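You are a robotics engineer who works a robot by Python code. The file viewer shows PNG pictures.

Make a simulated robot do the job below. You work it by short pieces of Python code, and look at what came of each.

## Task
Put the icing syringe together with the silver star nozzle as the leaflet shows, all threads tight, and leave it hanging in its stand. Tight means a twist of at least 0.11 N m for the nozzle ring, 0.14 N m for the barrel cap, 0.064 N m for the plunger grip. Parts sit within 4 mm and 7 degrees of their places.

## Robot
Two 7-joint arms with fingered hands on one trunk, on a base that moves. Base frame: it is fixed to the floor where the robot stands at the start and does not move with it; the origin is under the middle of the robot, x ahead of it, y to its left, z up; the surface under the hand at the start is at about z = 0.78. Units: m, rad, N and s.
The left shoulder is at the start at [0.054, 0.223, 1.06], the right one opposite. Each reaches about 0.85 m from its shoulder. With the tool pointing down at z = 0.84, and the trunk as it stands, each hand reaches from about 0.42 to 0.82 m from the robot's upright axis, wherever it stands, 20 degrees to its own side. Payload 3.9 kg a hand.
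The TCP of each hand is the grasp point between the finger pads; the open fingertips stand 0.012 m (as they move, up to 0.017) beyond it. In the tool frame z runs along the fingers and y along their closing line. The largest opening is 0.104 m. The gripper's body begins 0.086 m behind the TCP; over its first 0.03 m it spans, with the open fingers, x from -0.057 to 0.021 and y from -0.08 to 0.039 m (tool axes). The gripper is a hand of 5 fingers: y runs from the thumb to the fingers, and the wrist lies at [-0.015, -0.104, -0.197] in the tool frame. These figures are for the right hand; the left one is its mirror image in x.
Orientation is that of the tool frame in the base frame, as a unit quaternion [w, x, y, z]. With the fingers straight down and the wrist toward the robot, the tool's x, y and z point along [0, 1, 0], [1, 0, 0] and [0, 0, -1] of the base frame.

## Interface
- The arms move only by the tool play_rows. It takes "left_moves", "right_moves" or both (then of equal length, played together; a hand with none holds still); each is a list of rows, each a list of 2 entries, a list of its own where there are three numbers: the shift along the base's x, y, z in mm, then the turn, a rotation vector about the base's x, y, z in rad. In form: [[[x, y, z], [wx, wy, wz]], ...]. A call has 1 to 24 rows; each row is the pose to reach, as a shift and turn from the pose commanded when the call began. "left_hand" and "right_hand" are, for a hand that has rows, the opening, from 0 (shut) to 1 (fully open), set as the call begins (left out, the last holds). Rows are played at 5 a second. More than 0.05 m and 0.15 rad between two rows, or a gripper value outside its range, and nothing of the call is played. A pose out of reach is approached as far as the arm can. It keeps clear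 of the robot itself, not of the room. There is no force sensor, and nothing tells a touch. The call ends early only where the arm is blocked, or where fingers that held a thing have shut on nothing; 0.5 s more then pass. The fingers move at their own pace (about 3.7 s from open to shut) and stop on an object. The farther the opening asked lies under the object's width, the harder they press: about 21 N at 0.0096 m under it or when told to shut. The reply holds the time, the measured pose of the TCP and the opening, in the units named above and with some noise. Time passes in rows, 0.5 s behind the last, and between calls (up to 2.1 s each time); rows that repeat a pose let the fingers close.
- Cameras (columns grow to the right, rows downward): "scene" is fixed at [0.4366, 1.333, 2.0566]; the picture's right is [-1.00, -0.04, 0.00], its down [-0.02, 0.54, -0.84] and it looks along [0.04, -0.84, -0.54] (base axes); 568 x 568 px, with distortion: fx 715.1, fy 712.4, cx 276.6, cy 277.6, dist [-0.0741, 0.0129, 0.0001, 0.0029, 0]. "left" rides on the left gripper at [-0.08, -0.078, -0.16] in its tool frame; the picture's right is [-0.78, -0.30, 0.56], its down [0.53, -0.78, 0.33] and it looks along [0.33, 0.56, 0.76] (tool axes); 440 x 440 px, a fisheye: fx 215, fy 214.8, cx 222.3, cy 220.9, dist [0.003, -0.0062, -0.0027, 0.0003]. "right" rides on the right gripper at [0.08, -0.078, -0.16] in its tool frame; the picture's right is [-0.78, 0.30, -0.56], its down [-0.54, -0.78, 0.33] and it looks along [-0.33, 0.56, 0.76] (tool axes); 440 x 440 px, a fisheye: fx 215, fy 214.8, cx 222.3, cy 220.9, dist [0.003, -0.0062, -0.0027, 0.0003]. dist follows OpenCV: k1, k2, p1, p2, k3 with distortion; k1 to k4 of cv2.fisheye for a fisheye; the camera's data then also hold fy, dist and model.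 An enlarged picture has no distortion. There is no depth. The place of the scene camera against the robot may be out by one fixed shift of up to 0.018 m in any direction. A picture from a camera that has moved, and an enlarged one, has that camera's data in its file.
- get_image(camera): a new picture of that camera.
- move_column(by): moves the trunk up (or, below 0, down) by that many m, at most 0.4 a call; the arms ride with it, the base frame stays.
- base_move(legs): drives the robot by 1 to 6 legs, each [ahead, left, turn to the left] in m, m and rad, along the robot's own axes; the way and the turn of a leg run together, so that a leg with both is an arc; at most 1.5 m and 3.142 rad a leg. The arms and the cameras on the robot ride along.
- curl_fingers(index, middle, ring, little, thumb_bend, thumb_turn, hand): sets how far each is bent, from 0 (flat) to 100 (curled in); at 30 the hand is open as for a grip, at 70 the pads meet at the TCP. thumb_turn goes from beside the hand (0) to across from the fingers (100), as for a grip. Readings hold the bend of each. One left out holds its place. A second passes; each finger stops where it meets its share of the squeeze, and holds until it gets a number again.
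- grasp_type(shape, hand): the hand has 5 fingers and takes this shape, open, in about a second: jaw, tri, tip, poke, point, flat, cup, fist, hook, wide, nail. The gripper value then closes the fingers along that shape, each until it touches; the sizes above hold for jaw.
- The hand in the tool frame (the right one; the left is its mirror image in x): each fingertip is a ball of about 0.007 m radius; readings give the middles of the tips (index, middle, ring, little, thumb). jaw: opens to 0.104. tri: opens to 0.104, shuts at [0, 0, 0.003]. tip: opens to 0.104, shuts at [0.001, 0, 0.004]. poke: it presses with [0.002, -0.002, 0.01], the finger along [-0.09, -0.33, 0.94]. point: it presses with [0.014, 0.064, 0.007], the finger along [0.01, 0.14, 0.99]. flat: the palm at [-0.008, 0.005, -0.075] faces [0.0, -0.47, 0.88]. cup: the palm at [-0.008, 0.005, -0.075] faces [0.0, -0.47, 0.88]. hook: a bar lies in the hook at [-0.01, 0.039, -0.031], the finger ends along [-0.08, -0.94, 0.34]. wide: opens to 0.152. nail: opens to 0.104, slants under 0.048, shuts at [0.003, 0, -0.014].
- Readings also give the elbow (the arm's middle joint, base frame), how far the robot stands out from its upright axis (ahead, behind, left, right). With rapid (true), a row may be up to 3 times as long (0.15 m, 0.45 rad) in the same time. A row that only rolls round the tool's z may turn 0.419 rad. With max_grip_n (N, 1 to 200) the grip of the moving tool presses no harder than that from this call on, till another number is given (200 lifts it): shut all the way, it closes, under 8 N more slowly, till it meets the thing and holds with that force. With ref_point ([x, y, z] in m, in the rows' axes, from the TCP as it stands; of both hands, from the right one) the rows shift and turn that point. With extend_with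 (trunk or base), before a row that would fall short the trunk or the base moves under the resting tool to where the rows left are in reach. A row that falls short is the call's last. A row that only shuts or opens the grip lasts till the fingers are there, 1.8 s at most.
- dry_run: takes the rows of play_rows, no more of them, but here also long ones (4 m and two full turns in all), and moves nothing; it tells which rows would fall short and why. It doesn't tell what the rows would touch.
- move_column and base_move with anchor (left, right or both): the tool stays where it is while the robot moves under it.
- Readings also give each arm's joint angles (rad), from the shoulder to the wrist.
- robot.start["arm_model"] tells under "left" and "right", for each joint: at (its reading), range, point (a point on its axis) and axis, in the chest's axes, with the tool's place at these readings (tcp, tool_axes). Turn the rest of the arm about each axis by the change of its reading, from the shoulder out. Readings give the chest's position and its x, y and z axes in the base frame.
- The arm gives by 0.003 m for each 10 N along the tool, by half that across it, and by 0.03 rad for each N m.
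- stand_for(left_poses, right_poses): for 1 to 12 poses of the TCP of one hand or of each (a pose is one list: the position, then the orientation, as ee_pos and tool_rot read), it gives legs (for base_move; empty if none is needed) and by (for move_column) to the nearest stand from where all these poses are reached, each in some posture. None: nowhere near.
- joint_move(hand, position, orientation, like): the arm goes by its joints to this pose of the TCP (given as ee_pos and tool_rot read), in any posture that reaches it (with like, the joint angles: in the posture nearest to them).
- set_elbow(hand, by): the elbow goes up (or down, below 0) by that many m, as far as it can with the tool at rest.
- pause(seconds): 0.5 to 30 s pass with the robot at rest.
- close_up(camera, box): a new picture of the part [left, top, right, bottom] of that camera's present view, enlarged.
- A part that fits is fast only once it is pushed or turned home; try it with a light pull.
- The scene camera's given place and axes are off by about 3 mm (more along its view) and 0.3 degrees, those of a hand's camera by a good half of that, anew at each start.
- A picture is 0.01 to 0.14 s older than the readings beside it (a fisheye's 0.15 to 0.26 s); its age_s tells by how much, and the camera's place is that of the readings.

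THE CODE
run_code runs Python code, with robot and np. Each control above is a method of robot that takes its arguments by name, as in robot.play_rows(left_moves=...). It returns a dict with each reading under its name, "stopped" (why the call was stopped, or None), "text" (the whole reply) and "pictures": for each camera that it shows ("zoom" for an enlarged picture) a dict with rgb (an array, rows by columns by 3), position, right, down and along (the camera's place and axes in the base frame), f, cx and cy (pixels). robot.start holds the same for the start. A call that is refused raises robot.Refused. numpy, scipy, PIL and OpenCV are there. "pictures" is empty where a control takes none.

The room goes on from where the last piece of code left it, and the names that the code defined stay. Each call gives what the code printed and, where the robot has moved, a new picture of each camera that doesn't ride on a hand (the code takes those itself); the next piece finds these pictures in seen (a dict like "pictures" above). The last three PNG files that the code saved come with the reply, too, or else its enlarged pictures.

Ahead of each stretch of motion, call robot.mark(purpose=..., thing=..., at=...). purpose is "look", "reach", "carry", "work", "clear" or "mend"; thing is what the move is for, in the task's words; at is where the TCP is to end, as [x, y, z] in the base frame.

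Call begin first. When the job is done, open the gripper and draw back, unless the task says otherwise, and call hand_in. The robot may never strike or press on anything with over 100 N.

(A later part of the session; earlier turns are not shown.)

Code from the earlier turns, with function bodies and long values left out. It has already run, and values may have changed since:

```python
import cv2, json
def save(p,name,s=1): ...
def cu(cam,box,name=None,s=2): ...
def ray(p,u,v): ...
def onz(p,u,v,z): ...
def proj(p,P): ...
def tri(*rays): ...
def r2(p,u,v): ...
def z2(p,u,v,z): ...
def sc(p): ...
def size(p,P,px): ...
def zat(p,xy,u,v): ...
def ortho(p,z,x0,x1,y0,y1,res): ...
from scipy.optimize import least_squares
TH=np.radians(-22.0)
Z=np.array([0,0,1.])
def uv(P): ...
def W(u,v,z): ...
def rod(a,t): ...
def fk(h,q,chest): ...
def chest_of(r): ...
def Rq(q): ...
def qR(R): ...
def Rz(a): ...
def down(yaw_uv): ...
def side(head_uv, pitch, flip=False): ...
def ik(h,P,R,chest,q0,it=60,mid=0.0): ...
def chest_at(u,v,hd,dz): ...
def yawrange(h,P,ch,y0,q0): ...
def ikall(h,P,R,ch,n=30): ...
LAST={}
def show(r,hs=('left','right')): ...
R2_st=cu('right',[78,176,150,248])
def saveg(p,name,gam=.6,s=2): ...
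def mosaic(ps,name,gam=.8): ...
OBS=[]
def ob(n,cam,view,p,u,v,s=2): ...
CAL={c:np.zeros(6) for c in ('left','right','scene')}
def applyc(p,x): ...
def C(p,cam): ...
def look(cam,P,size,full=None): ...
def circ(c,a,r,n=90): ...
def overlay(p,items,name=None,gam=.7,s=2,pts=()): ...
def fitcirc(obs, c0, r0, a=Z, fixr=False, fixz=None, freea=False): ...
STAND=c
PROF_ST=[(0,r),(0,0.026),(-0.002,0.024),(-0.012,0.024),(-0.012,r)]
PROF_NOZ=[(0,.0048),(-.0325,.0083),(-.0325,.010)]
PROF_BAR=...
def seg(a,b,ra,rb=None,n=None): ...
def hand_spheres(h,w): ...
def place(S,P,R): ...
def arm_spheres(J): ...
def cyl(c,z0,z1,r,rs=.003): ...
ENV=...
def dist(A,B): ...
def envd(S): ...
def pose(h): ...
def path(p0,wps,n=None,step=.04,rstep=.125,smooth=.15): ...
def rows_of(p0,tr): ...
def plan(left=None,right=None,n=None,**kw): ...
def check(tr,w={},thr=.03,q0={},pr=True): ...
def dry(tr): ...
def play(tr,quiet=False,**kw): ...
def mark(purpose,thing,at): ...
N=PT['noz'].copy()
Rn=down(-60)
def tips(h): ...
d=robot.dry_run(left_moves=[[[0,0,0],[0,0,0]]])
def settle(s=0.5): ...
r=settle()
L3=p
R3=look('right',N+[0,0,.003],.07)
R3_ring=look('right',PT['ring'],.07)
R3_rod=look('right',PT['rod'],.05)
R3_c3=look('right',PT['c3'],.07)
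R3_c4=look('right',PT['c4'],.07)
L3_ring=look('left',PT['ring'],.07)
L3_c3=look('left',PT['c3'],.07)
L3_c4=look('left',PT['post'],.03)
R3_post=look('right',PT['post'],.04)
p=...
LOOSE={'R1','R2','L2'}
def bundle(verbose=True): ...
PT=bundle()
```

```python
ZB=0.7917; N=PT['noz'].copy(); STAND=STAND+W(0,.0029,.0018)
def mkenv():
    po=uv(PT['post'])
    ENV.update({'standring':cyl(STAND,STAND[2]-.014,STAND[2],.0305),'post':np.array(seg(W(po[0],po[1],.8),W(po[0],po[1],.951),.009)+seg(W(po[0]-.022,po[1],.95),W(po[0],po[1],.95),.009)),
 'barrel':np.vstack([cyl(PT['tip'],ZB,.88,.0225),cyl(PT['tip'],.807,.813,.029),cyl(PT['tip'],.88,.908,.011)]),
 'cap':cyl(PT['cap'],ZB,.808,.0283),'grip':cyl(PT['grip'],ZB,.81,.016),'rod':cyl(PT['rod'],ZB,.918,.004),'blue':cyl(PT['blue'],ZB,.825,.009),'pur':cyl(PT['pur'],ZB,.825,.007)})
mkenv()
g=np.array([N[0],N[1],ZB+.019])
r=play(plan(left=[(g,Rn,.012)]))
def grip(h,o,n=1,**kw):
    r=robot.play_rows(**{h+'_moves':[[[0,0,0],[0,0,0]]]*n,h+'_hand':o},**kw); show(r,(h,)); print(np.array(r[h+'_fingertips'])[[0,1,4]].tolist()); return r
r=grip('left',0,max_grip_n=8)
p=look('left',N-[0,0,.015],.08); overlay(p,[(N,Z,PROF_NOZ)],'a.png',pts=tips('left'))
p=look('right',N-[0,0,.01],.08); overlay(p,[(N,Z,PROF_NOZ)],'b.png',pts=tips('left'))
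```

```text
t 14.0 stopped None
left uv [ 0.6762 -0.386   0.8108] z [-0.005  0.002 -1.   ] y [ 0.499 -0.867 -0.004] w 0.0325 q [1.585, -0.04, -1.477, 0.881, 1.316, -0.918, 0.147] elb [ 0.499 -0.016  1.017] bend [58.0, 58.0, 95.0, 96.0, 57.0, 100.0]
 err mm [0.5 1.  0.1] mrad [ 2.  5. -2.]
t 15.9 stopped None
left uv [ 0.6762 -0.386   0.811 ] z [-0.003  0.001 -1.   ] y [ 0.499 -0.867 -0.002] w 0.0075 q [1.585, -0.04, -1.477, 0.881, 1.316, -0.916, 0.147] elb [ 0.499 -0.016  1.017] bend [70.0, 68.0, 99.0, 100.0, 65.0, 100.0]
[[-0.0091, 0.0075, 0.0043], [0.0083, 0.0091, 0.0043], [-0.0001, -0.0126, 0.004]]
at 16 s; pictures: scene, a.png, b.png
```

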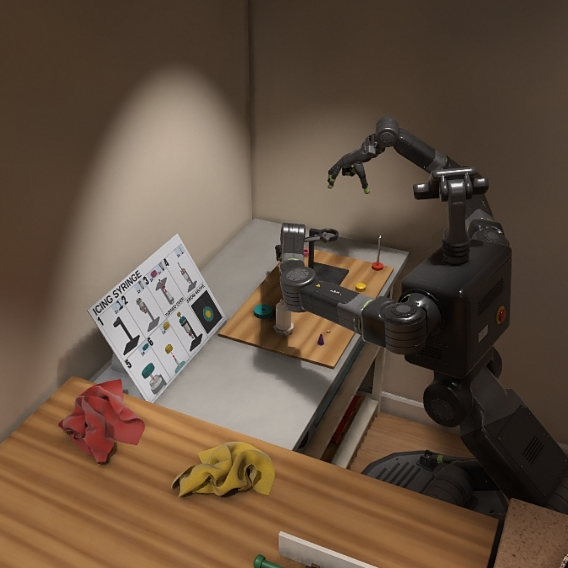

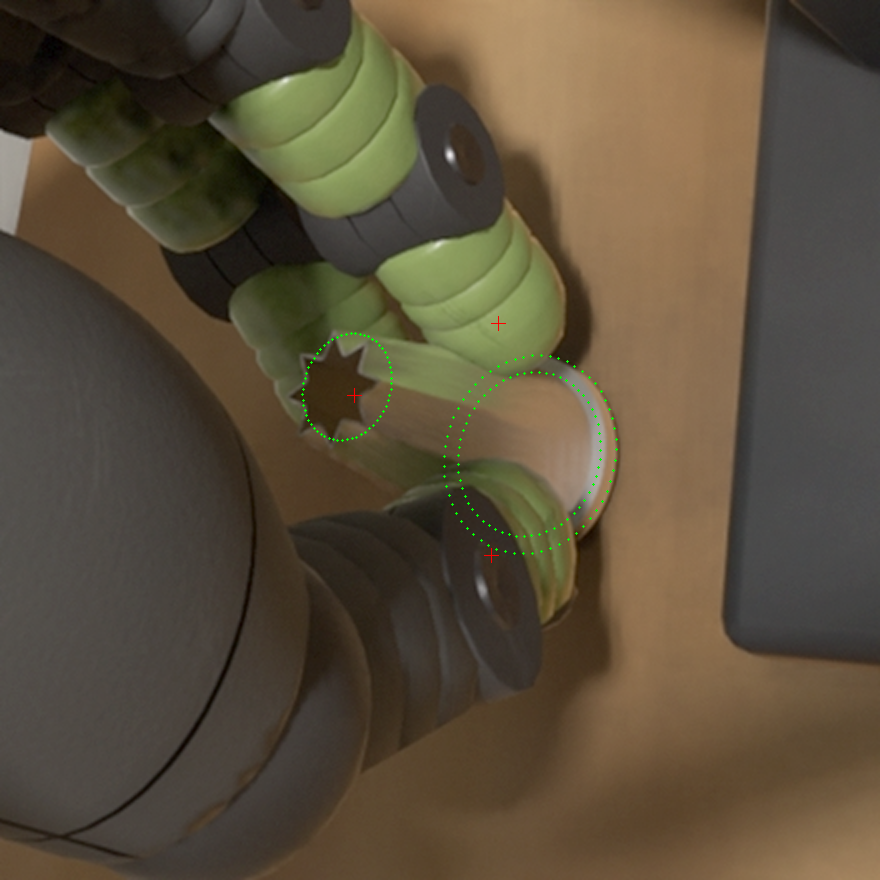

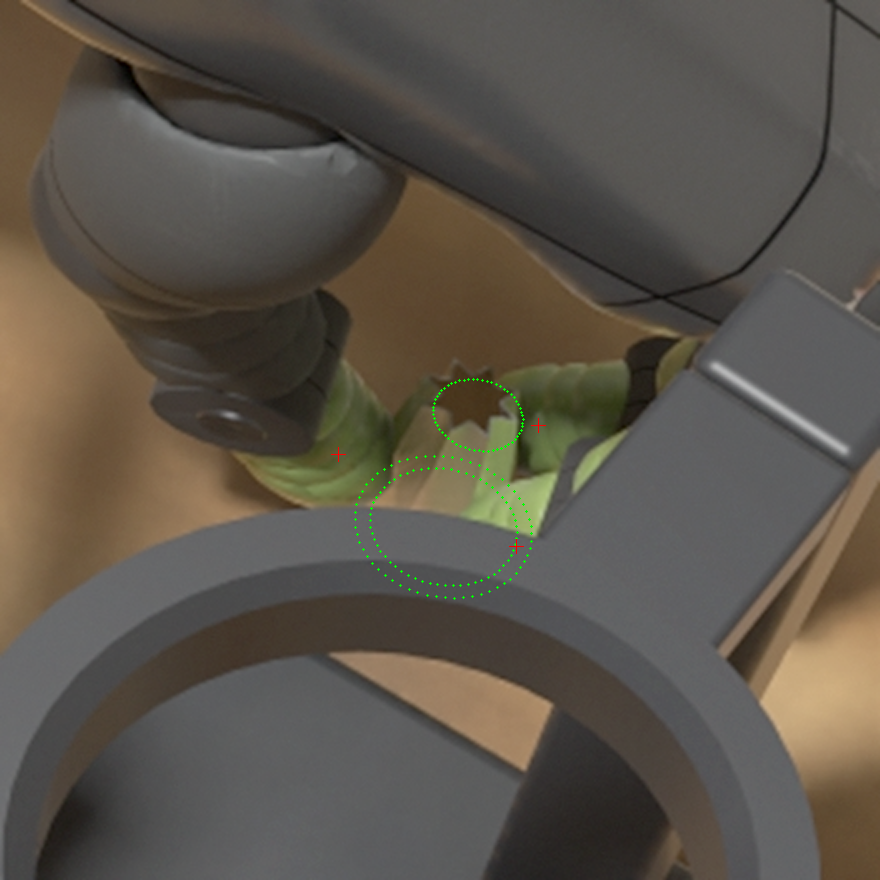

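```python
B=PT['tip'].copy(); RG=PT['ring'].copy()
Rb=down(-25)
lw=[(g+W(0,0,.03),Rn,.02),(g+W(-.01,.08,.16),Rn),(B+W(0,-.01,.07),Rb),(B+W(0,0,.019+.008),Rb,.025)]
for yaw in (20,30,40,50):
    tr=plan(left=lw,right=[(RG+W(-.03,0,.24),down(yaw))]); q=check(tr,{'right':.06})
    gr=np.array([RG[0],RG[1],ZB+.014]); qq,e,J=ik('right',gr,down(yaw),chest_of(LAST),q['right'],60)
    print(yaw,e,qq.round(2),{k:round(v,3) for k,v in envd(np.vstack([place(hand_spheres('right',.05),gr,down(yaw)),arm_spheres(J)])).items() if v<.06})
    dry(plan(right=[(RG+W(-.03,0,.24),down(yaw)),(gr,down(yaw))]))
```

```text
rows 14 ikerr 0.0000 {('left', 'post'): (0.0257, 0), ('left', 'barrel'): (0.0153, 13), ('left', 'table'): (0.0234, 0)} {'left': [1.88, 0.8, -1.51, 2.12, 1.17, -1.39, 1.17], 'right': [1.92, 0.66, -1.28, 0.99, 1.63, -1.38, -0.24]}
20 4.176625619511658e-16 [ 1.48  0.65 -1.27  0.99  1.53 -0.97 -0.34] {'standring': 0.007, 'post': 0.03, 'rod': 0.036, 'table': 0.002}
every row is in reach
right fingertips at the last pose, as now bent (base frame): [[0.504, -0.747, 0.802], [0.504, -0.764, 0.801], [0.438, -0.777, 0.86], [0.436, -0.788, 0.867], [0.386, -0.75, 0.803]]
rows 14 ikerr 0.0000 {('left', 'post'): (0.0257, 0), ('left', 'barrel'): (0.0153, 13), ('left', 'table'): (0.0234, 0)} {'left': [1.88, 0.8, -1.51, 2.12, 1.17, -1.39, 1.17], 'right': [1.92, 0.62, -1.25, 0.87, 1.72, -1.44, -0.48]}
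30 2.4998016571519273e-16 [ 1.47  0.6  -1.2   0.86  1.63 -1.06 -0.64] {'standring': 0.023, 'post': 0.05, 'rod': 0.034, 'table': 0.002}
every row is in reach
right fingertips at the last pose, as now bent (base frame): [[0.502, -0.737, 0.802], [0.505, -0.753, 0.801], [0.442, -0.778, 0.86], [0.443, -0.789, 0.867], [0.386, -0.761, 0.803]]
rows 14 ikerr 0.0000 {('left', 'post'): (0.0257, 0), ('left', 'barrel'): (0.0153, 13), ('left', 'table'): (0.0234, 0)} {'left': [1.88, 0.8, -1.51, 2.12, 1.17, -1.39, 1.17], 'right': [1.93, 0.55, -1.23, 0.7, 1.79, -1.52, -0.73]}
40 2.6662988407079524e-16 [ 1.49  0.52 -1.14  0.69  1.7  -1.18 -0.92] {'standring': 0.042, 'rod': 0.033, 'table': 0.002}
every row is in reach
right fingertips at the last pose, as now bent (base frame): [[0.498, -0.727, 0.802], [0.505, -0.743, 0.801], [0.447, -0.778, 0.86], [0.449, -0.789, 0.867], [0.389, -0.771, 0.803]]
rows 14 ikerr 0.0000 {('left', 'post'): (0.0257, 0), ('left', 'barrel'): (0.0153, 13), ('left', 'table'): (0.0234, 0)} {'left': [1.88, 0.8, -1.51, 2.12, 1.17, -1.39, 1.17], 'right': [1.96, 0.44, -1.23, 0.46, 1.83, -1.63, -1.0]}
50 2.6473070420939756e-13 [ 1.54  0.41 -1.1   0.43  1.75 -1.31 -1.22] {'rod': 0.038, 'table': 0.002}
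every row is in reach
right fingertips at the last pose, as now bent (base frame): [[0.493, -0.718, 0.802], [0.502, -0.733, 0.801], [0.451, -0.778, 0.86], [0.455, -0.788, 0.867], [0.393, -0.781, 0.803]]
at 16 s; pictures: scene
```

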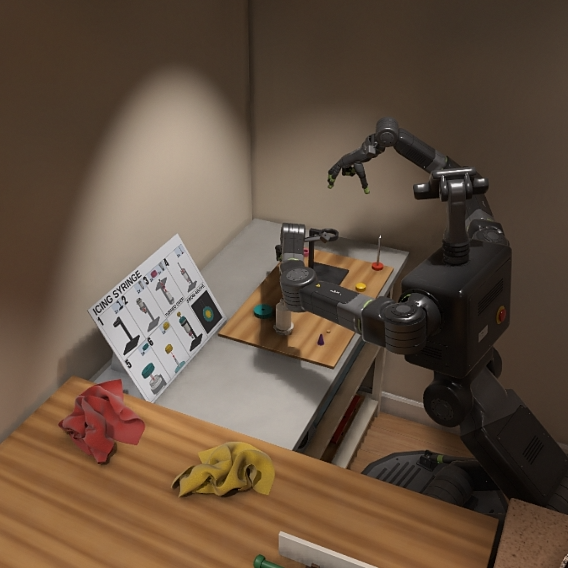

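```python
Rr=down(35)
tr=plan(left=lw,right=[(RG+W(-.03,0,.24),Rr)])
mark('carry','silver star nozzle',B+W(0,0,.014))
r=play(tr,right_hand=0.47); settle(); print(np.array(LAST['left_fingertips'])[[0,1,4]])
Pl,Rl=pose('left'); nz=Pl-Rl[:,2]*.0145
L4=look('left',B+[0,0,.015],.075); overlay(L4,[(nz,Z,PROF_NOZ),(B,Z,PROF_BAR)],'a.png')
R4=look('right',B+[0,0,.015],.075); overlay(R4,[(nz,Z,PROF_NOZ),(B,Z,PROF_BAR)],'b.png')
S4=look('scene',B+[0,0,.015],.15); overlay(S4,[(nz,Z,PROF_NOZ),(B,Z,PROF_BAR)],'c.png')
```

```text
t 19.9 stopped None
left uv [ 0.5865 -0.1087  0.9321] z [-0.    -0.003 -1.   ] y [ 0.906 -0.424  0.001] w 0.0074 q [1.822, 0.799, -1.443, 2.121, 1.145, -1.428, 1.152] elb [0.481 0.248 1.086] bend [70.0, 69.0, 100.0, 100.0, 65.0, 100.0]
right uv [ 0.6658 -0.5324  1.046 ] z [-0.004 -0.005 -1.   ] y [ 0.821  0.571 -0.006] w 0.0488 q [1.864, 0.564, -1.073, 0.792, 1.616, -1.531, -0.592] elb [ 0.317 -0.563  1.112] bend [51.0, 51.0, 95.0, 96.0, 51.0, 100.0]
 err mm [ 1.1 -0.5 -2.4] mrad [-3.  0. -1.]
 err mm [ 0.5 -2.3 -2.1] mrad [-5.  4. -3.]
[[-0.0091  0.0075  0.0043]
 [ 0.0083  0.0091  0.0043]
 [-0.0011 -0.0131  0.0031]]
at 20 s; pictures: scene, a.png, b.png, c.png
```

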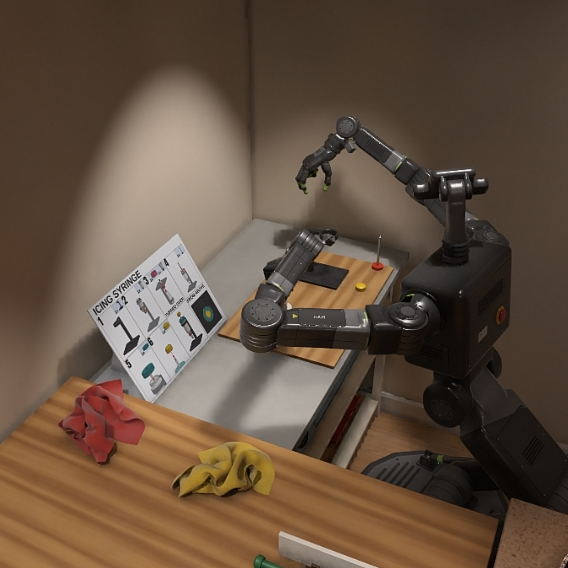

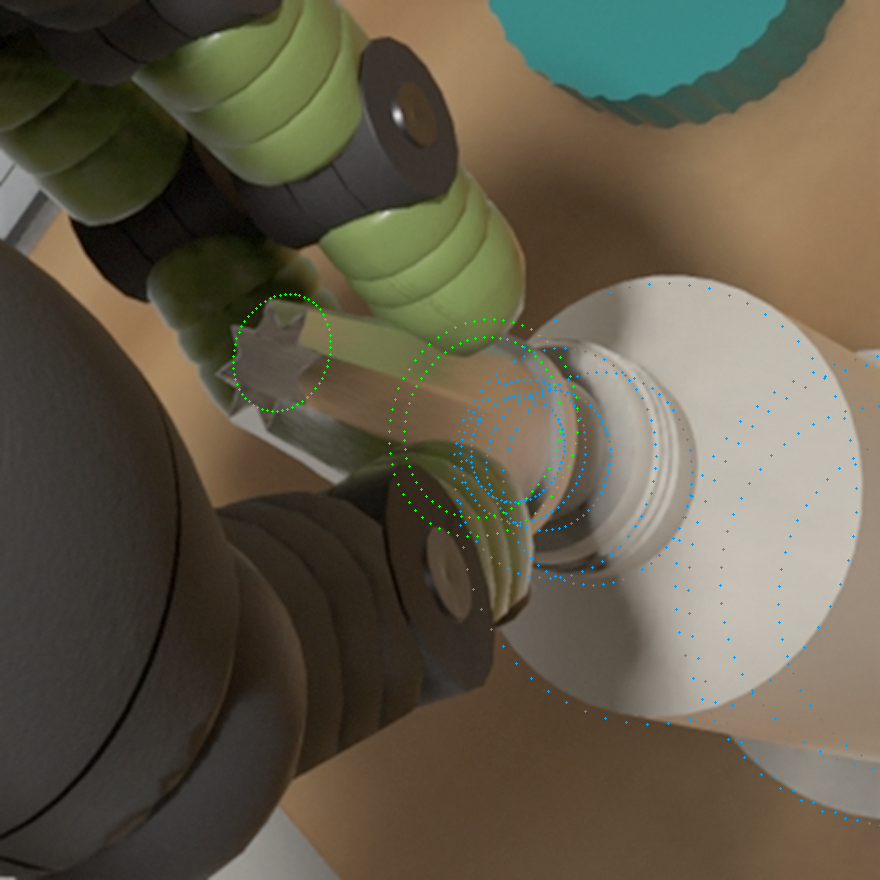

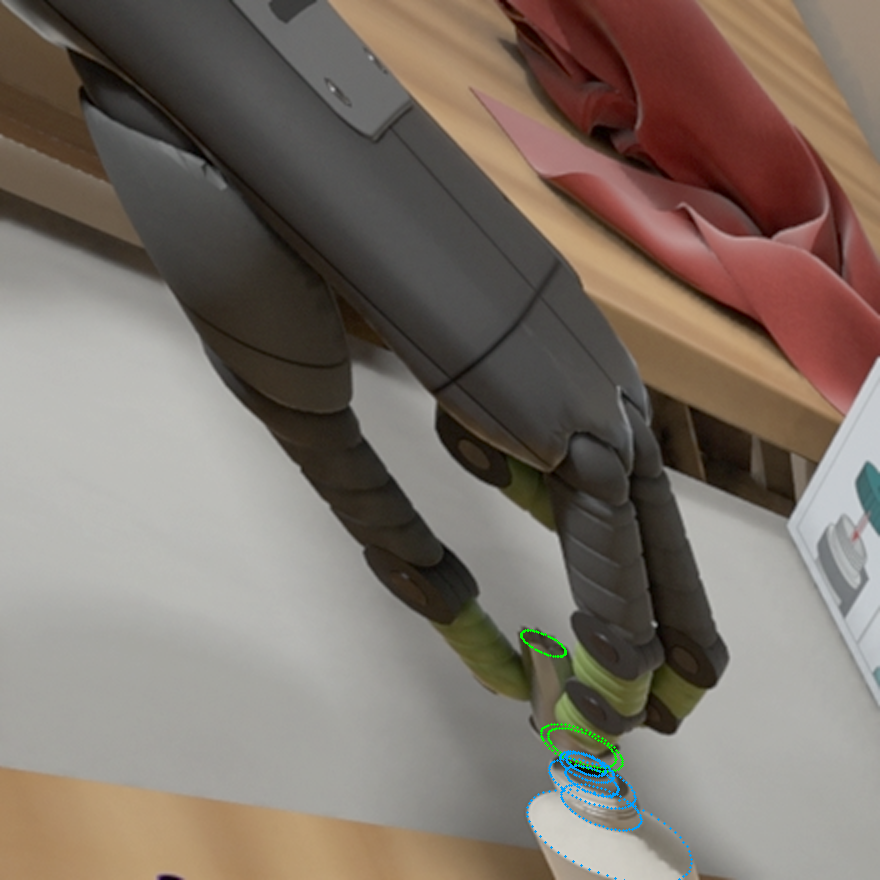

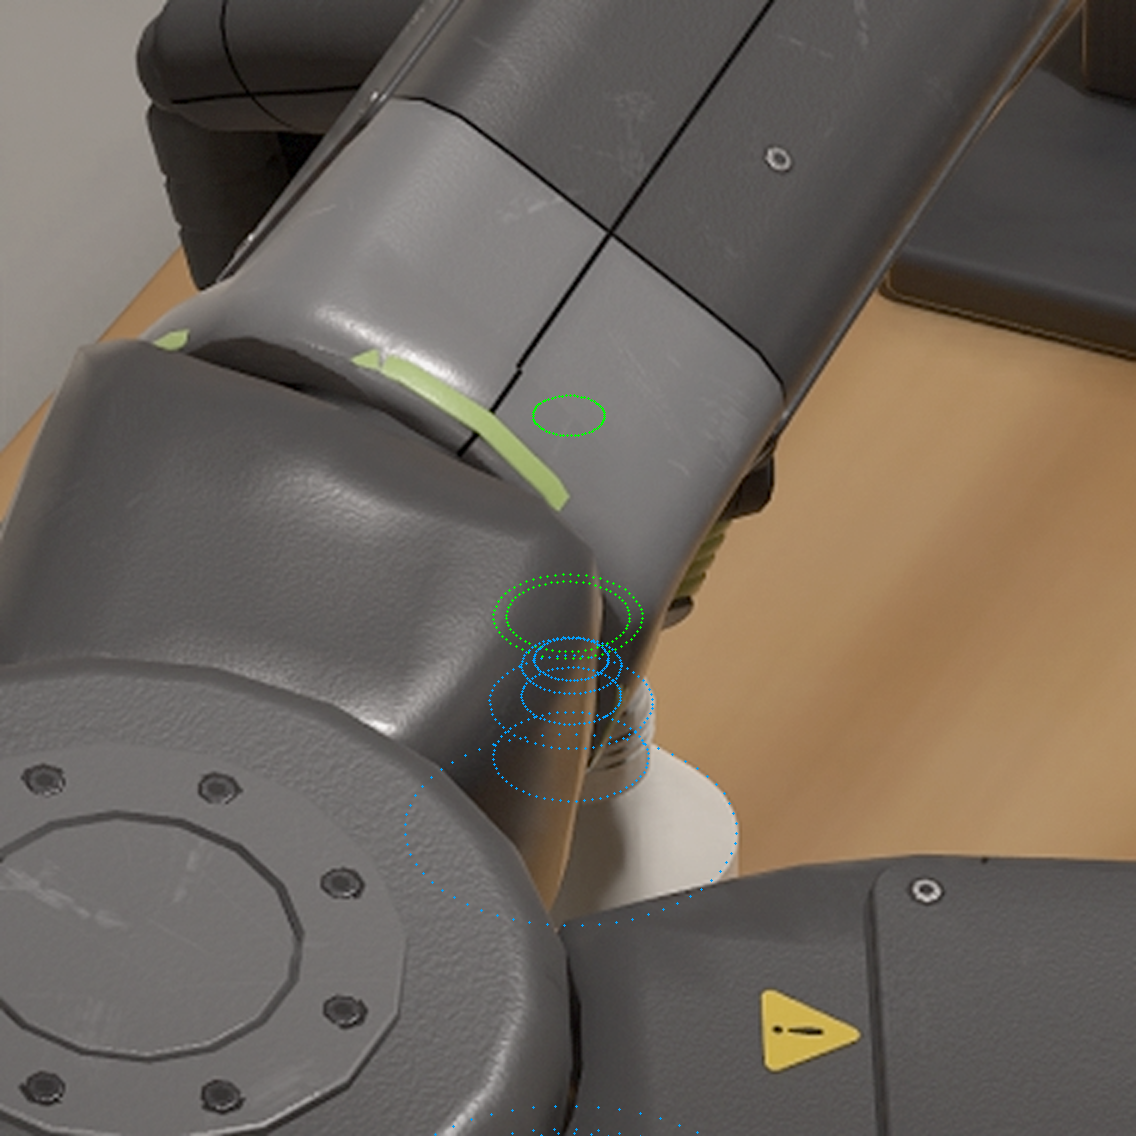

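```python
f=robot.get_image(camera='right')['pictures']['right']; c=proj(C(f,'right'),B+[0,0,.012])[0]; print(c)
def lookpx(cam,box):
    p=cu(cam,[round(x) for x in box]); q=C(p,cam); q['raw']=p; return q
def crop(p,P,size,out=440):
    c=proj(p,P)[0]; X=np.array(P)-p['position']; hw=size/2/(X@p['along'])*p['f']; k=out/(2*hw)
    M=np.array([[k,0,out/2-k*c[0]],[0,k,out/2-k*c[1]]]); q=dict(p)
    q['rgb']=cv2.warpAffine(np.asarray(p['rgb']).astype(np.uint8),M,(out,out),flags=cv2.INTER_CUBIC); q['f']=p['f']*k; q['cx']=k*p['cx']+M[0,2]; q['cy']=k*p['cy']+M[1,2]; return q
R4b=lookpx('right',[0,c[1]-12,max(24,c[0]+8),c[1]+12]); print(R4b['f'],R4['f'])
R4c=crop(R4b if R4b['f']>R4['f'] else R4,B+[0,0,.01],.1); overlay(R4c,[],'b.png')
L4b=look('left',B+[0,0,.01],.04); overlay(L4b,[],'a.png',gam=1)
```

```text
[51.8319 81.1819]
352.3 336.9
at 20 s; pictures: b.png, a.png
```

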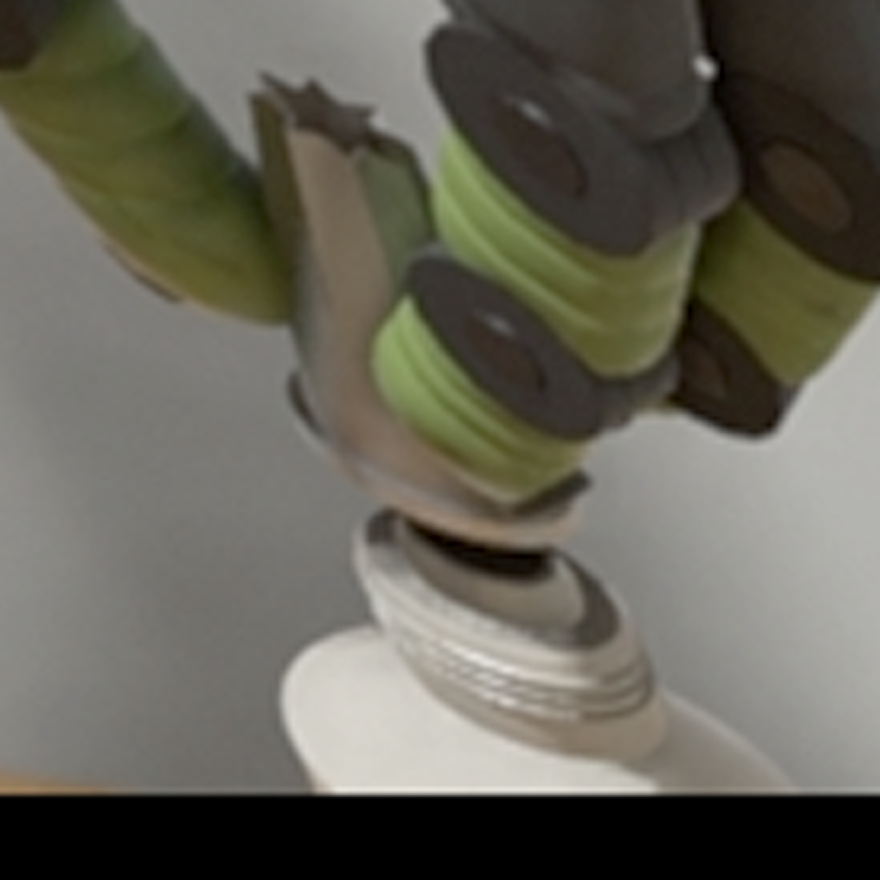

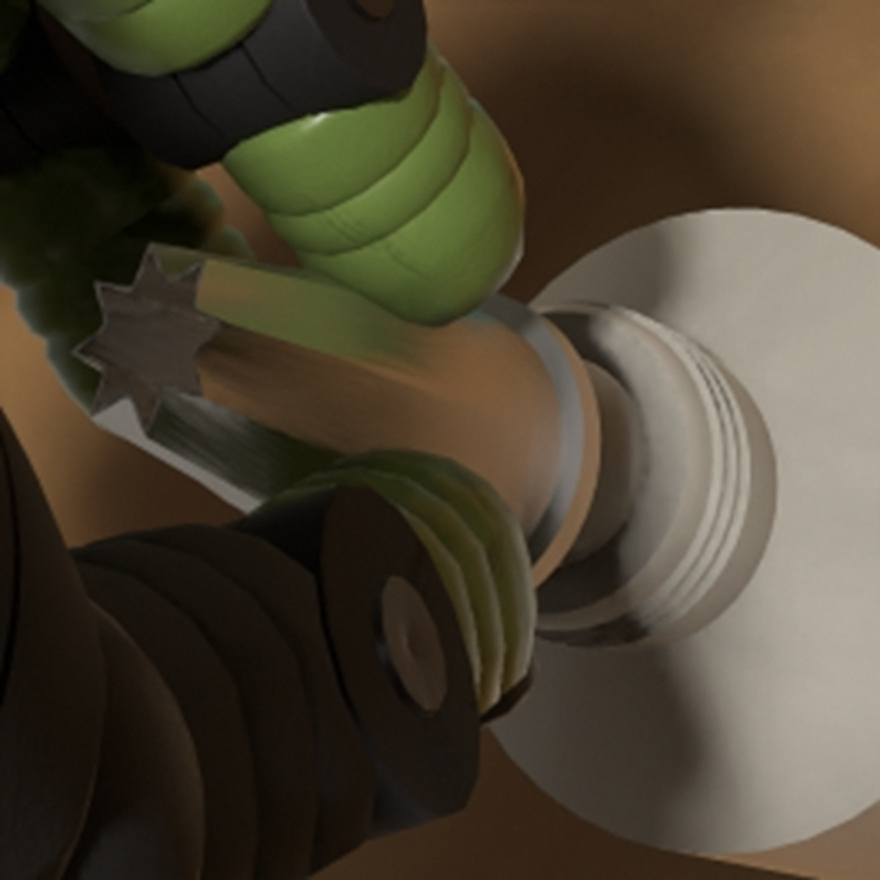

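```python
Pl,Rl=pose('left')
zb=Pl[2]-.019
for fz in (zb,None):
    c,r_,a_,e=fitcirc([(L4b,[(600,440),(590,375),(560,325),(585,520),(540,585)]),(R4c,[(290,392),(330,455),(420,520),(520,548),(578,525)])],[Pl[0],Pl[1],zb],.0103,fixr=True,fixz=fz); print('flange',uv(c),e)
c1,r_,a_,e=fitcirc([(L4b,[(600,440),(590,375),(560,325),(585,520),(540,585)])],[Pl[0],Pl[1],zb],.0103,fixr=True,fixz=zb); print('flange L',uv(c1),e)
c,r_,a_,e=fitcirc([(R4c,[(290,392),(330,455),(420,520),(520,548),(578,525)])],[Pl[0],Pl[1],zb],.0103,fixr=True,fixz=zb); print('flange R',uv(c),e)
print('tip',uv(z2(L4b,149,340,zb+.0335)),uv(z2(R4c,330,122,zb+.0335)))
c2,r_,a_,e=fitcirc([(L4b,[(740,208),(600,252),(530,303),(700,852),(560,805),(500,735),(870,238),(870,795)])],B-[0,0,.0283],.0225,fixz=B[2]-.0283); print('shoulder',uv(c2),r_,e)
c,r_,a_,e=fitcirc([(R4c,[(353,550),(380,507),(623,625),(560,665),(450,630)])],B-[0,0,.007],.011,fixr=True,fixz=B[2]-.007); print('neck R',uv(c),r_,e)
print(uv(Pl),uv(B))
```

```text
flange [ 0.5853 -0.1062  0.9129] 1.5474420560991595
flange [ 0.5851 -0.1077  0.9147] 0.8861744451307135
flange L [ 0.586  -0.1073  0.9129] 0.1676299857080749
flange R [ 0.5853 -0.1052  0.9129] 0.9945143120688831
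tip [ 0.5864 -0.1072  0.9464] [ 0.5863 -0.1073  0.9464]
shoulder [ 0.5857 -0.1092  0.8792] 0.022440555874667097 0.40422667496435927
neck R [ 0.5857 -0.1054  0.9005] 0.010999804741871216 0.8975663987749026
[ 0.5862 -0.1088  0.9319] [ 0.5855 -0.1082  0.9075]
at 20 s; pictures: none, as the robot has not moved
```

```python
def rel(h,ds,rots=None,quiet=False,**kw):
    rows=[[[float(x) for x in W(*d)],[float(x) for x in (W(*rots[i]) if rots else (0,0,0))]] for i,d in enumerate(ds)]
    r=robot.play_rows(**{h+'_moves':rows},**kw)
    if r['stopped']: print(r['text'])
    if quiet: LAST.update({k:v for k,v in r.items() if k!='pictures'})
    else: show(r,(h,))
    return r
rel('left',[(.3,-1.6,-1.5),(.3,-1.6,-4),(.3,-1.6,-6.5),(.3,-1.6,-8.5),(.3,-1.6,-9.5)]); settle()
print(uv(pose('left')[0]),np.array(LAST['left_fingertips'])[[0,1,4]])
p=look('left',B+[0,0,.005],.04); overlay(p,[],'a.png',gam=.8)
p=crop(lookpx('right',[40,69,64,93]),B+[0,0,.01],.1); overlay(p,[],'b.png')
```

```text
t 21.8 stopped None
left uv [ 0.5866 -0.1114  0.9235] z [-0.    -0.003 -1.   ] y [ 0.906 -0.424  0.001] w 0.0068 q [1.803, 0.794, -1.454, 2.126, 1.121, -1.421, 1.162] elb [0.48  0.248 1.084] bend [70.0, 69.0, 100.0, 100.0, 65.0, 100.0]
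[ 0.5867 -0.1114  0.9236] [[-0.0091  0.0075  0.0043]
 [ 0.0083  0.0091  0.0043]
 [-0.0011 -0.0131  0.0031]]
at 22 s; pictures: scene, a.png, b.png
```

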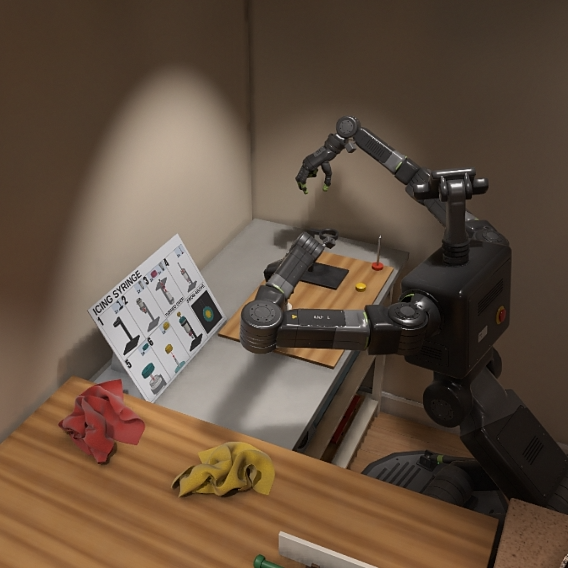

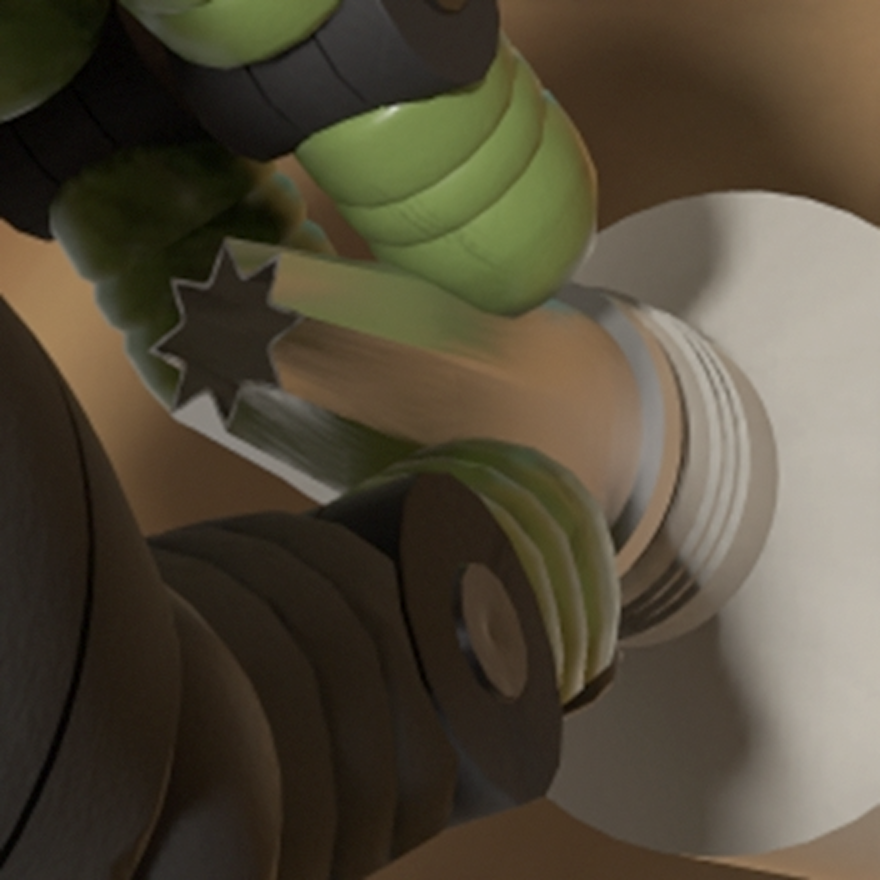

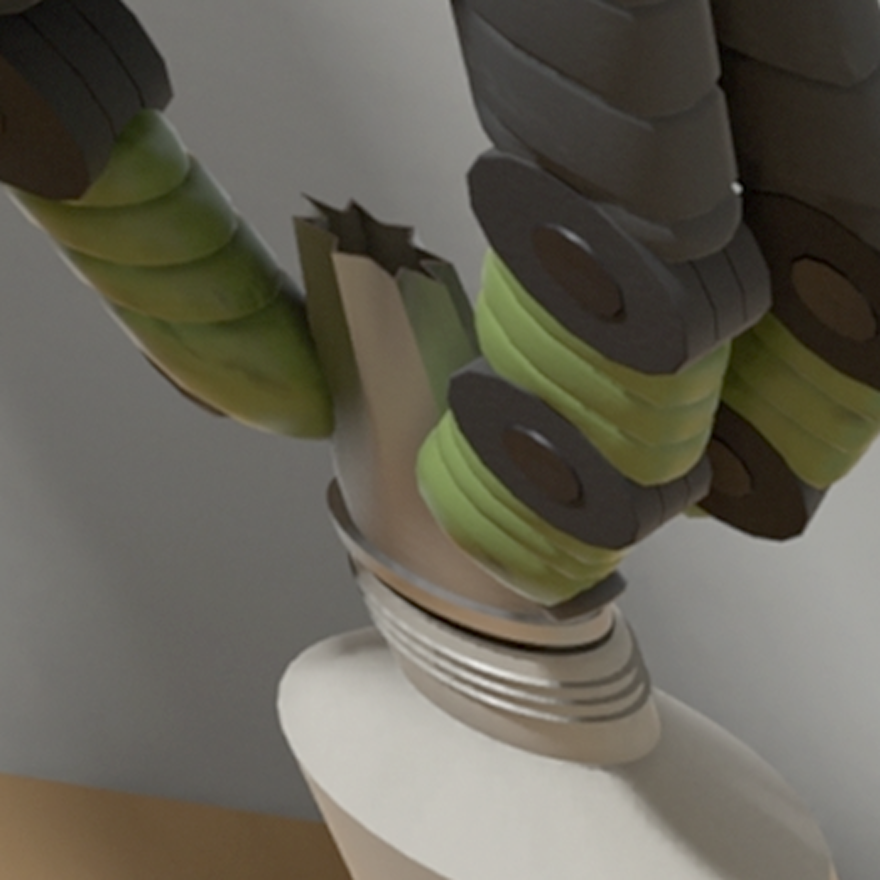

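```python
rel('left',[(0,0.3,-1.6)],quiet=True)
mark('clear','silver star nozzle',B+W(0,0,.1))
grip('left',0.47,max_grip_n=15)
p=look('left',B+[0,0,.005],.06); overlay(p,[(B+[0,0,.0285],Z,PROF_NOZ),(B,Z,PROF_BAR[3:6])],'a.png',gam=.8)
ENV['nozzle']=cyl(B,.905,.937,.007)
def sideR(head,pitch,flip=False):
    hdg=Rz(np.radians(head)+TH)@np.array([1,0,0.]); p=np.radians(pitch); up=-Z if flip else Z
    z=hdg*np.cos(p)-up*np.sin(p); y=np.cross(hdg,up); return np.stack([np.cross(y,z),y,z],1)
ch=chest_of(LAST)
for head in (45,60,75,90):
  for pit in (20,28):
    P=np.array([B[0],B[1],.847]); R=sideR(head,pit); sol=ikall('right',P,R,ch,10)
    print(head,pit,{k:round(v,3) for k,v in envd(place(hand_spheres('right',.075),P,R)).items() if v<.04})
    if pit==20:
        for q,J in sol[:10]:
            if q[5]<0: print('    ',q.round(2),uv(J[3]).round(2))
```

```text
t 24.4 stopped None
left uv [ 0.5866 -0.1104  0.9214] z [-0.    -0.003 -1.   ] y [ 0.906 -0.424  0.001] w 0.0485 q [1.801, 0.796, -1.454, 2.124, 1.117, -1.417, 1.161] elb [0.48  0.248 1.084] bend [51.0, 51.0, 95.0, 97.0, 51.0, 100.0]
[[-0.009, 0.0319, 0.0042], [0.0093, 0.0305, 0.0042], [0.0003, -0.0332, 0.0028]]
45 20 {'barrel': 0.011, 'cap': 0.039, 'blue': 0.027, 'table': 0.021}
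     [ 0.38 -0.04 -0.84  2.   -0.49 -1.04  1.91] [ 0.17 -0.33  0.75]
     [ 1.91 -0.04 -2.3   2.    0.12 -1.46 -2.61] [ 0.41 -0.39  1.11]
     [ 0.53  0.08 -0.99  2.   -0.47 -1.13  2.12] [ 0.21 -0.38  0.76]
     [ 1.91 -0.04 -2.3   2.    0.12 -1.46 -2.61] [ 0.41 -0.39  1.11]
     [ 0.44  0.02 -0.91  2.   -0.48 -1.08  2.  ] [ 0.19 -0.35  0.75]
     [ 1.91 -0.04 -2.3   2.    0.12 -1.46 -2.61] [ 0.41 -0.39  1.11]
     [ 0.42  0.   -0.89  2.   -0.48 -1.07  1.97] [ 0.18 -0.35  0.75]
45 28 {'barrel': 0.011, 'cap': 0.04, 'blue': 0.038, 'nozzle': 0.038, 'table': 0.028}
60 20 {'barrel': 0.011, 'cap': 0.037, 'blue': 0.015, 'table': 0.021}
     [ 0.63  0.24 -0.96  2.01 -0.1  -0.91  1.99] [ 0.22 -0.44  0.78]
     [ 0.47  0.1  -0.78  2.01 -0.05 -0.89  1.7 ] [ 0.19 -0.38  0.75]
     [ 0.42  0.06 -0.73  2.01 -0.03 -0.89  1.61] [ 0.18 -0.37  0.75]
60 28 {'barrel': 0.011, 'cap': 0.037, 'blue': 0.031, 'nozzle': 0.038, 'table': 0.028}
75 20 {'barrel': 0.011, 'cap': 0.035, 'blue': 0.017, 'table': 0.021}
     [ 0.68  0.3  -0.88  1.93  0.4  -0.71  1.59] [ 0.23 -0.46  0.79]
     [ 0.64  0.27 -0.82  1.93  0.42 -0.73  1.51] [ 0.22 -0.45  0.78]
     [ 0.47  0.08 -0.6   1.93  0.49 -0.85  1.18] [ 0.2  -0.38  0.76]
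75 28 {'barrel': 0.011, 'cap': 0.036, 'blue': 0.035, 'nozzle': 0.038, 'table': 0.028}
90 20 {'barrel': 0.011, 'cap': 0.035, 'blue': 0.039, 'table': 0.021}
     [ 0.6   0.13 -0.57  1.77  0.98 -0.89  0.82] [ 0.23 -0.41  0.77]
90 28 {'barrel': 0.011, 'cap': 0.038, 'nozzle': 0.038, 'table': 0.028}
at 24 s; pictures: scene, a.png
```

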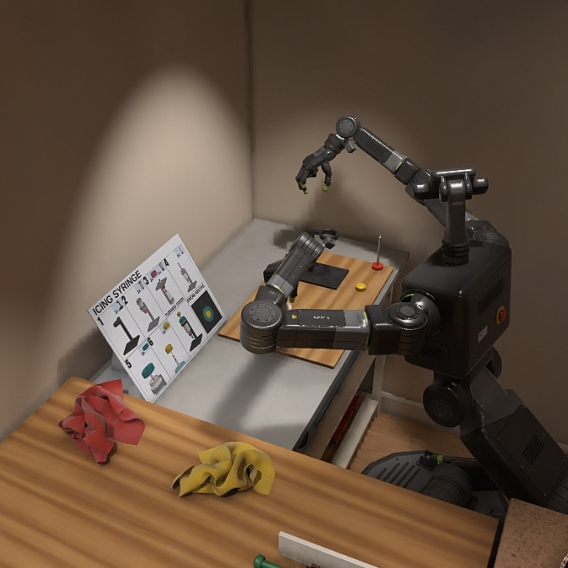

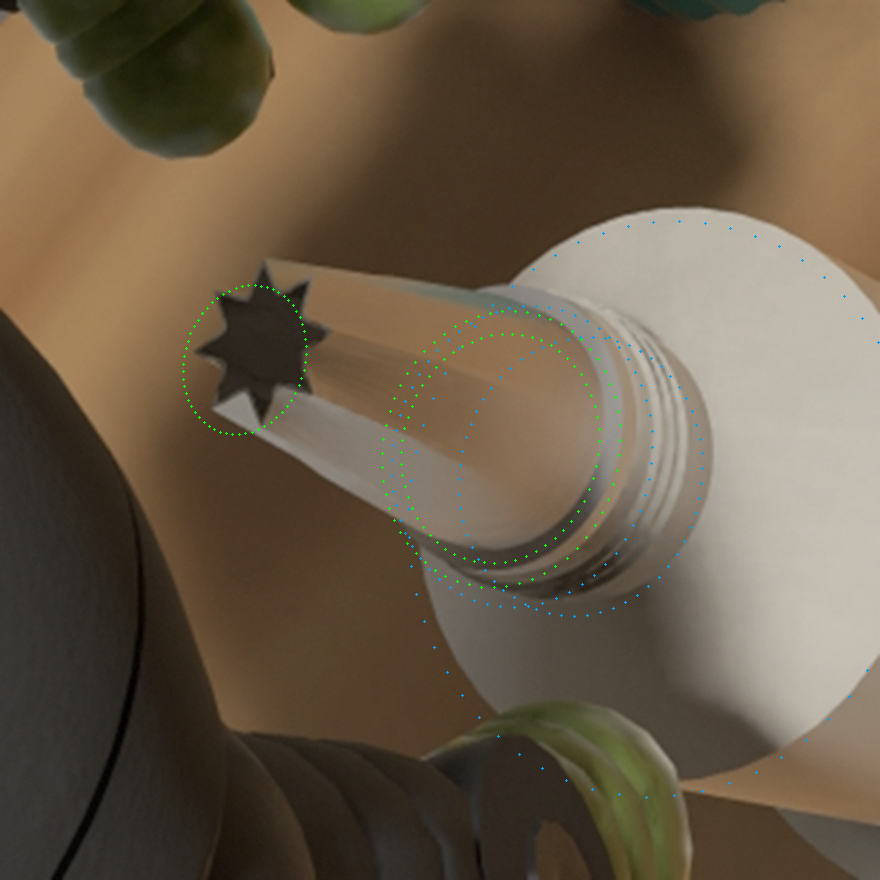

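```python
def ikpath(h,q,p0,wps,w=0.05,pr=True):
    ch=chest_of(LAST); q=np.array(q,float); em=0; worst={}; tr=path(p0,wps)
    for P,R in tr:
        q,e,J=ik(h,P,R,ch,q,16); em=max(em,e)
        for k,d in envd(np.vstack([place(hand_spheres(h,w),P,R),arm_spheres(J)])).items(): worst[k]=min(worst.get(k,9),d)
    if pr: print(h,len(tr),'err %.3f'%em,q.round(2),'elb',uv(J[3]).round(2),{k:round(v,3) for k,v in worst.items() if v<.03})
    return q
def horiz(head,roll,hand):  # tool z horizontal; y = forward turned up by roll
    a=Rz(np.radians(head)+TH)@np.array([1,0,0.]); fw=np.cross(a,Z); y=fw*np.cos(np.radians(roll))+Z*np.sin(np.radians(roll)); z=a if hand=='right' else -a
    return np.stack([np.cross(y,z),y,z],1)
gr=np.array([RG[0],RG[1],ZB+.014])
for head,rr,lr in [(90,-10,91),(80,-20,81),(80,-45,56),(70,70,-31),(80,50,-51)]:
    H=W(.55,-.22,1.09); print('==',head,rr,lr)
    q=ikpath('right',LAST['right_joint angles'],pose('right'),[(H,horiz(head,rr,'right'))])
    Rs=sideR(80,22); Ps=np.array([B[0],B[1],.847])
    q=ikpath('right',q,(H,horiz(head,rr,'right')),[(Ps-Rs[:,2]*.08,Rs),(Ps,Rs)],.075)
    q=ikpath('left',LAST['left_joint angles'],pose('left'),[(B+[0,0,.08],Rb),(H,horiz(head,lr,'left'))])
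    q=ikpath('left',q,(H,horiz(head,lr,'left')),[(B+[0,0,.08],down(30)),(B,down(30))])
    q=ikpath('left',q,(B,down(30)),[(B,down(-60)),(B,down(-150))])
    dry(plan(right=[(H,horiz(head,rr,'right'))],left=[(B+[0,0,.08],Rb),(H-horiz(head,lr,'left')[:,2]*.05,horiz(head,lr,'left'))]))
```

```text
== 90 -10 91
right 16 err 0.000 [ 1.27  0.8  -0.89  2.02  1.61 -0.55  1.54] elb [ 0.25 -0.61  0.97] {}
right 9 err 0.000 [ 0.86  0.41 -1.05  1.89  0.51 -0.62  1.67] elb [ 0.26 -0.5   0.83] {'barrel': 0.012, 'blue': 0.027, 'table': 0.019}
left 19 err 0.000 [ 0.93  0.64 -0.76  1.9   0.14  0.46  1.1 ] elb [0.43 0.23 0.88] {'nozzle': 0.02, 'counter': -0.002}
left 25 err 0.002 [ 2.22  0.42 -1.99  1.96  1.4  -1.62  2.24] elb [0.49 0.14 1.2 ] {'barrel': 0.012, 'nozzle': 0.012, 'table': 0.01}
left 29 err 0.000 [ 1.7   0.55 -1.38  1.34  2.16 -1.72 -1.49] elb [0.51 0.18 1.06] {'barrel': 0.012, 'nozzle': 0.012}
every row is in reach
left fingertips at the last pose, as now bent (base frame): [[0.435, -0.364, 1.123], [0.452, -0.371, 1.122], [0.49, -0.322, 1.084], [0.502, -0.32, 1.083], [0.445, -0.367, 1.058]]
right fingertips at the last pose, as now bent (base frame): [[0.459, -0.417, 1.095], [0.456, -0.416, 1.077], [0.396, -0.455, 1.068], [0.391, -0.46, 1.057], [0.399, -0.393, 1.097]]
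== 80 -20 81
right 18 err 0.000 [ 1.38  0.84 -0.97  2.14  1.21 -0.64  2.17] elb [ 0.24 -0.62  0.99] {}
right 9 err 0.000 [ 0.91  0.43 -1.1   1.89  0.48 -0.6   1.75] elb [ 0.26 -0.51  0.85] {'barrel': 0.012, 'blue': 0.027, 'table': 0.022}
left 19 err 0.000 [ 1.22  0.77 -1.14  1.84  0.64  0.62  0.95] elb [0.46 0.25 0.95] {'nozzle': 0.02, 'counter': 0.001}
left 25 err 0.000 [ 2.22  0.42 -1.99  1.96  1.4  -1.62  2.24] elb [0.49 0.14 1.2 ] {'barrel': 0.012, 'nozzle': 0.012, 'table': -0.031}
left 29 err 0.000 [ 1.7   0.55 -1.38  1.34  2.16 -1.72 -1.49] elb [0.51 0.18 1.06] {'barrel': 0.012, 'nozzle': 0.012}
every row is in reach
left fingertips at the last pose, as now bent (base frame): [[0.448, -0.369, 1.124], [0.463, -0.379, 1.12], [0.503, -0.333, 1.08], [0.515, -0.333, 1.077], [0.447, -0.368, 1.058]]
right fingertips at the last pose, as now bent (base frame): [[0.457, -0.422, 1.089], [0.452, -0.419, 1.072], [0.385, -0.447, 1.07], [0.378, -0.45, 1.06], [0.403, -0.389, 1.103]]
== 80 -45 56
right 20 err 0.000 [ 1.6   0.83 -1.1   2.04  1.61 -0.81  2.31] elb [ 0.25 -0.62  1.04] {}
right 11 err 0.000 [ 0.95  0.45 -1.16  1.89  0.44 -0.58  1.82] elb [ 0.27 -0.51  0.86] {'barrel': 0.012, 'blue': 0.027, 'table': 0.022}
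left 18 err 0.000 [ 0.95  0.71 -0.81  2.02  0.54  0.17  1.32] elb [0.43 0.24 0.89] {'nozzle': 0.02, 'counter': 0.0}
left 22 err 0.000 [ 2.22  0.42 -1.98  1.96  1.4  -1.62  2.24] elb [0.49 0.14 1.2 ] {'barrel': 0.012, 'nozzle': 0.012, 'table': 0.024}
left 29 err 0.000 [ 1.7   0.55 -1.38  1.34  2.16 -1.72 -1.49] elb [0.51 0.18 1.06] {'barrel': 0.012, 'nozzle': 0.012}
every row is in reach
left fingertips at the last pose, as now bent (base frame): [[0.46, -0.377, 1.122], [0.472, -0.385, 1.111], [0.497, -0.329, 1.071], [0.507, -0.329, 1.064], [0.436, -0.361, 1.063]]
right fingertips at the last pose, as now bent (base frame): [[0.453, -0.42, 1.076], [0.443, -0.413, 1.063], [0.379, -0.443, 1.079], [0.368, -0.444, 1.072], [0.409, -0.393, 1.115]]
== 70 70 -31
right 15 err 0.000 [ 0.65  0.2  -0.27  1.94  1.97 -0.61 -0.62] elb [ 0.24 -0.44  0.79] {}
right 14 err 0.000 [ 0.56  0.15 -0.64  1.89  0.63 -0.86  1.13] elb [ 0.21 -0.41  0.77] {'barrel': 0.012, 'blue': 0.027, 'table': -0.007}
left 18 err 0.000 [ 1.59  0.9  -1.16  2.08  1.52 -0.63  2.14] elb [0.46 0.28 1.04] {'nozzle': 0.019}
left 17 err 0.000 [ 2.22  0.41 -1.99  1.96  1.4  -1.62  2.24] elb [0.49 0.14 1.2 ] {'barrel': 0.012, 'nozzle': 0.012}
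left 29 err 0.000 [ 1.7   0.55 -1.38  1.34  2.16 -1.72 -1.49] elb [0.51 0.18 1.06] {'barrel': 0.012, 'nozzle': 0.012}
every row is in reach
left fingertips at the last pose, as now bent (base frame): [[0.481, -0.398, 1.082], [0.474, -0.391, 1.067], [0.484, -0.319, 1.073], [0.483, -0.31, 1.064], [0.437, -0.357, 1.108]]
right fingertips at the last pose, as now bent (base frame): [[0.432, -0.407, 1.124], [0.444, -0.418, 1.118], [0.406, -0.463, 1.076], [0.409, -0.475, 1.071], [0.421, -0.398, 1.06]]
== 80 50 -51
right 15 err 0.000 [ 0.72  0.34 -0.37  1.95  1.9  -0.52 -0.1 ] elb [ 0.24 -0.48  0.81] {}
right 12 err 0.000 [ 0.62  0.22 -0.73  1.89  0.62 -0.79  1.25] elb [ 0.22 -0.43  0.78] {'barrel': 0.012, 'blue': 0.027, 'table': -0.0}
left 19 err 0.000 [ 1.73  0.88 -1.22  2.11  1.51 -0.81  2.62] elb [0.47 0.27 1.07] {'nozzle': 0.02}
left 17 err 0.000 [ 2.22  0.41 -1.99  1.96  1.41 -1.62  2.24] elb [0.49 0.14 1.2 ] {'barrel': 0.012, 'nozzle': 0.012}
left 29 err 0.000 [ 1.7   0.55 -1.38  1.34  2.16 -1.72 -1.49] elb [0.51 0.18 1.06] {'barrel': 0.012, 'nozzle': 0.012}
every row is in reach
left fingertips at the last pose, as now bent (base frame): [[0.474, -0.386, 1.071], [0.462, -0.378, 1.061], [0.463, -0.308, 1.081], [0.458, -0.298, 1.075], [0.434, -0.36, 1.116]]
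right fingertips at the last pose, as now bent (base frame): [[0.44, -0.412, 1.121], [0.452, -0.419, 1.109], [0.411, -0.463, 1.07], [0.414, -0.473, 1.062], [0.411, -0.394, 1.066]]
at 24 s; pictures: scene
```

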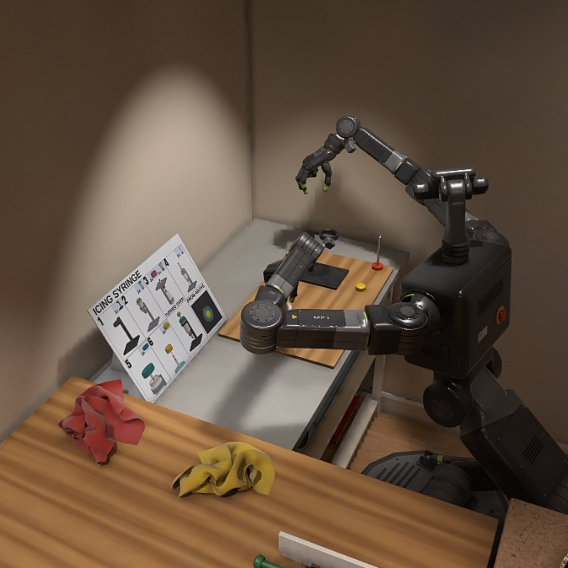

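```python
H=W(.55,-.23,1.10); RHr=horiz(78,52,'right'); RHl=horiz(78,-49,'left')
Pl,Rl=pose('left')
tr=plan(left=[(Pl+[0,0,.06],Rl,.025),(H-RHl[:,2]*.05,RHl)],right=[(gr+W(0,0,.16),Rr),(gr+W(0,0,.045),Rr)]); check(tr); dry(tr)
mark('reach','nozzle ring',gr)
r=play(tr); settle(); print(np.array(LAST['right_fingertips'])[[0,1,4]])
PROF_RING=[(0,.0163),(0,.0112),(-.016,.0163),(-.0135,.009)]
R5=look('right',RG,.07); overlay(R5,[(RG,Z,PROF_RING)],'a.png',pts=tips('right'))
```

```text
rows 20 ikerr 0.0000 {('left', 'barrel'): (0.0281, 0), ('left', 'nozzle'): (0.014, 0)} {'left': [1.73, 0.99, -1.2, 2.08, 1.71, -0.8, 2.38], 'right': [1.53, 0.57, -1.12, 0.8, 1.63, -1.2, -0.73]}
every row is in reach
left fingertips at the last pose, as now bent (base frame): [[0.472, -0.397, 1.082], [0.46, -0.389, 1.071], [0.463, -0.319, 1.09], [0.459, -0.309, 1.083], [0.431, -0.369, 1.126]]
right fingertips at the last pose, as now bent (base frame): [[0.474, -0.735, 0.848], [0.478, -0.752, 0.848], [0.445, -0.776, 0.907], [0.446, -0.787, 0.914], [0.414, -0.758, 0.849]]
t 29.3 stopped None
left uv [ 0.5608 -0.1815  1.1017] z [-0.204 -0.979 -0.002] y [ 0.637 -0.131 -0.759] w 0.0485 q [1.662, 0.976, -1.1, 2.082, 1.682, -0.857, 2.389] elb [0.449 0.301 1.058] bend [51.0, 51.0, 95.0, 96.0, 51.0, 100.0]
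right uv [ 0.6937 -0.5264  0.8531] z [ 0.001 -0.002 -1.   ] y [ 0.821  0.571 -0.   ] w 0.0488 q [1.518, 0.576, -1.082, 0.85, 1.59, -1.213, -0.698] elb [ 0.315 -0.566  1.01 ] bend [51.0, 51.0, 95.0, 96.0, 51.0, 100.0]
 err mm [ 0.4 -0.4  1.7] mrad [4. 6. 4.]
 err mm [-1.6  3.8  2.4] mrad [-2. -1. -3.]
[[ 0.0096  0.031   0.0049]
 [-0.0087  0.0307  0.0043]
 [ 0.0001 -0.0329  0.003 ]]
at 30 s; pictures: scene, a.png
```

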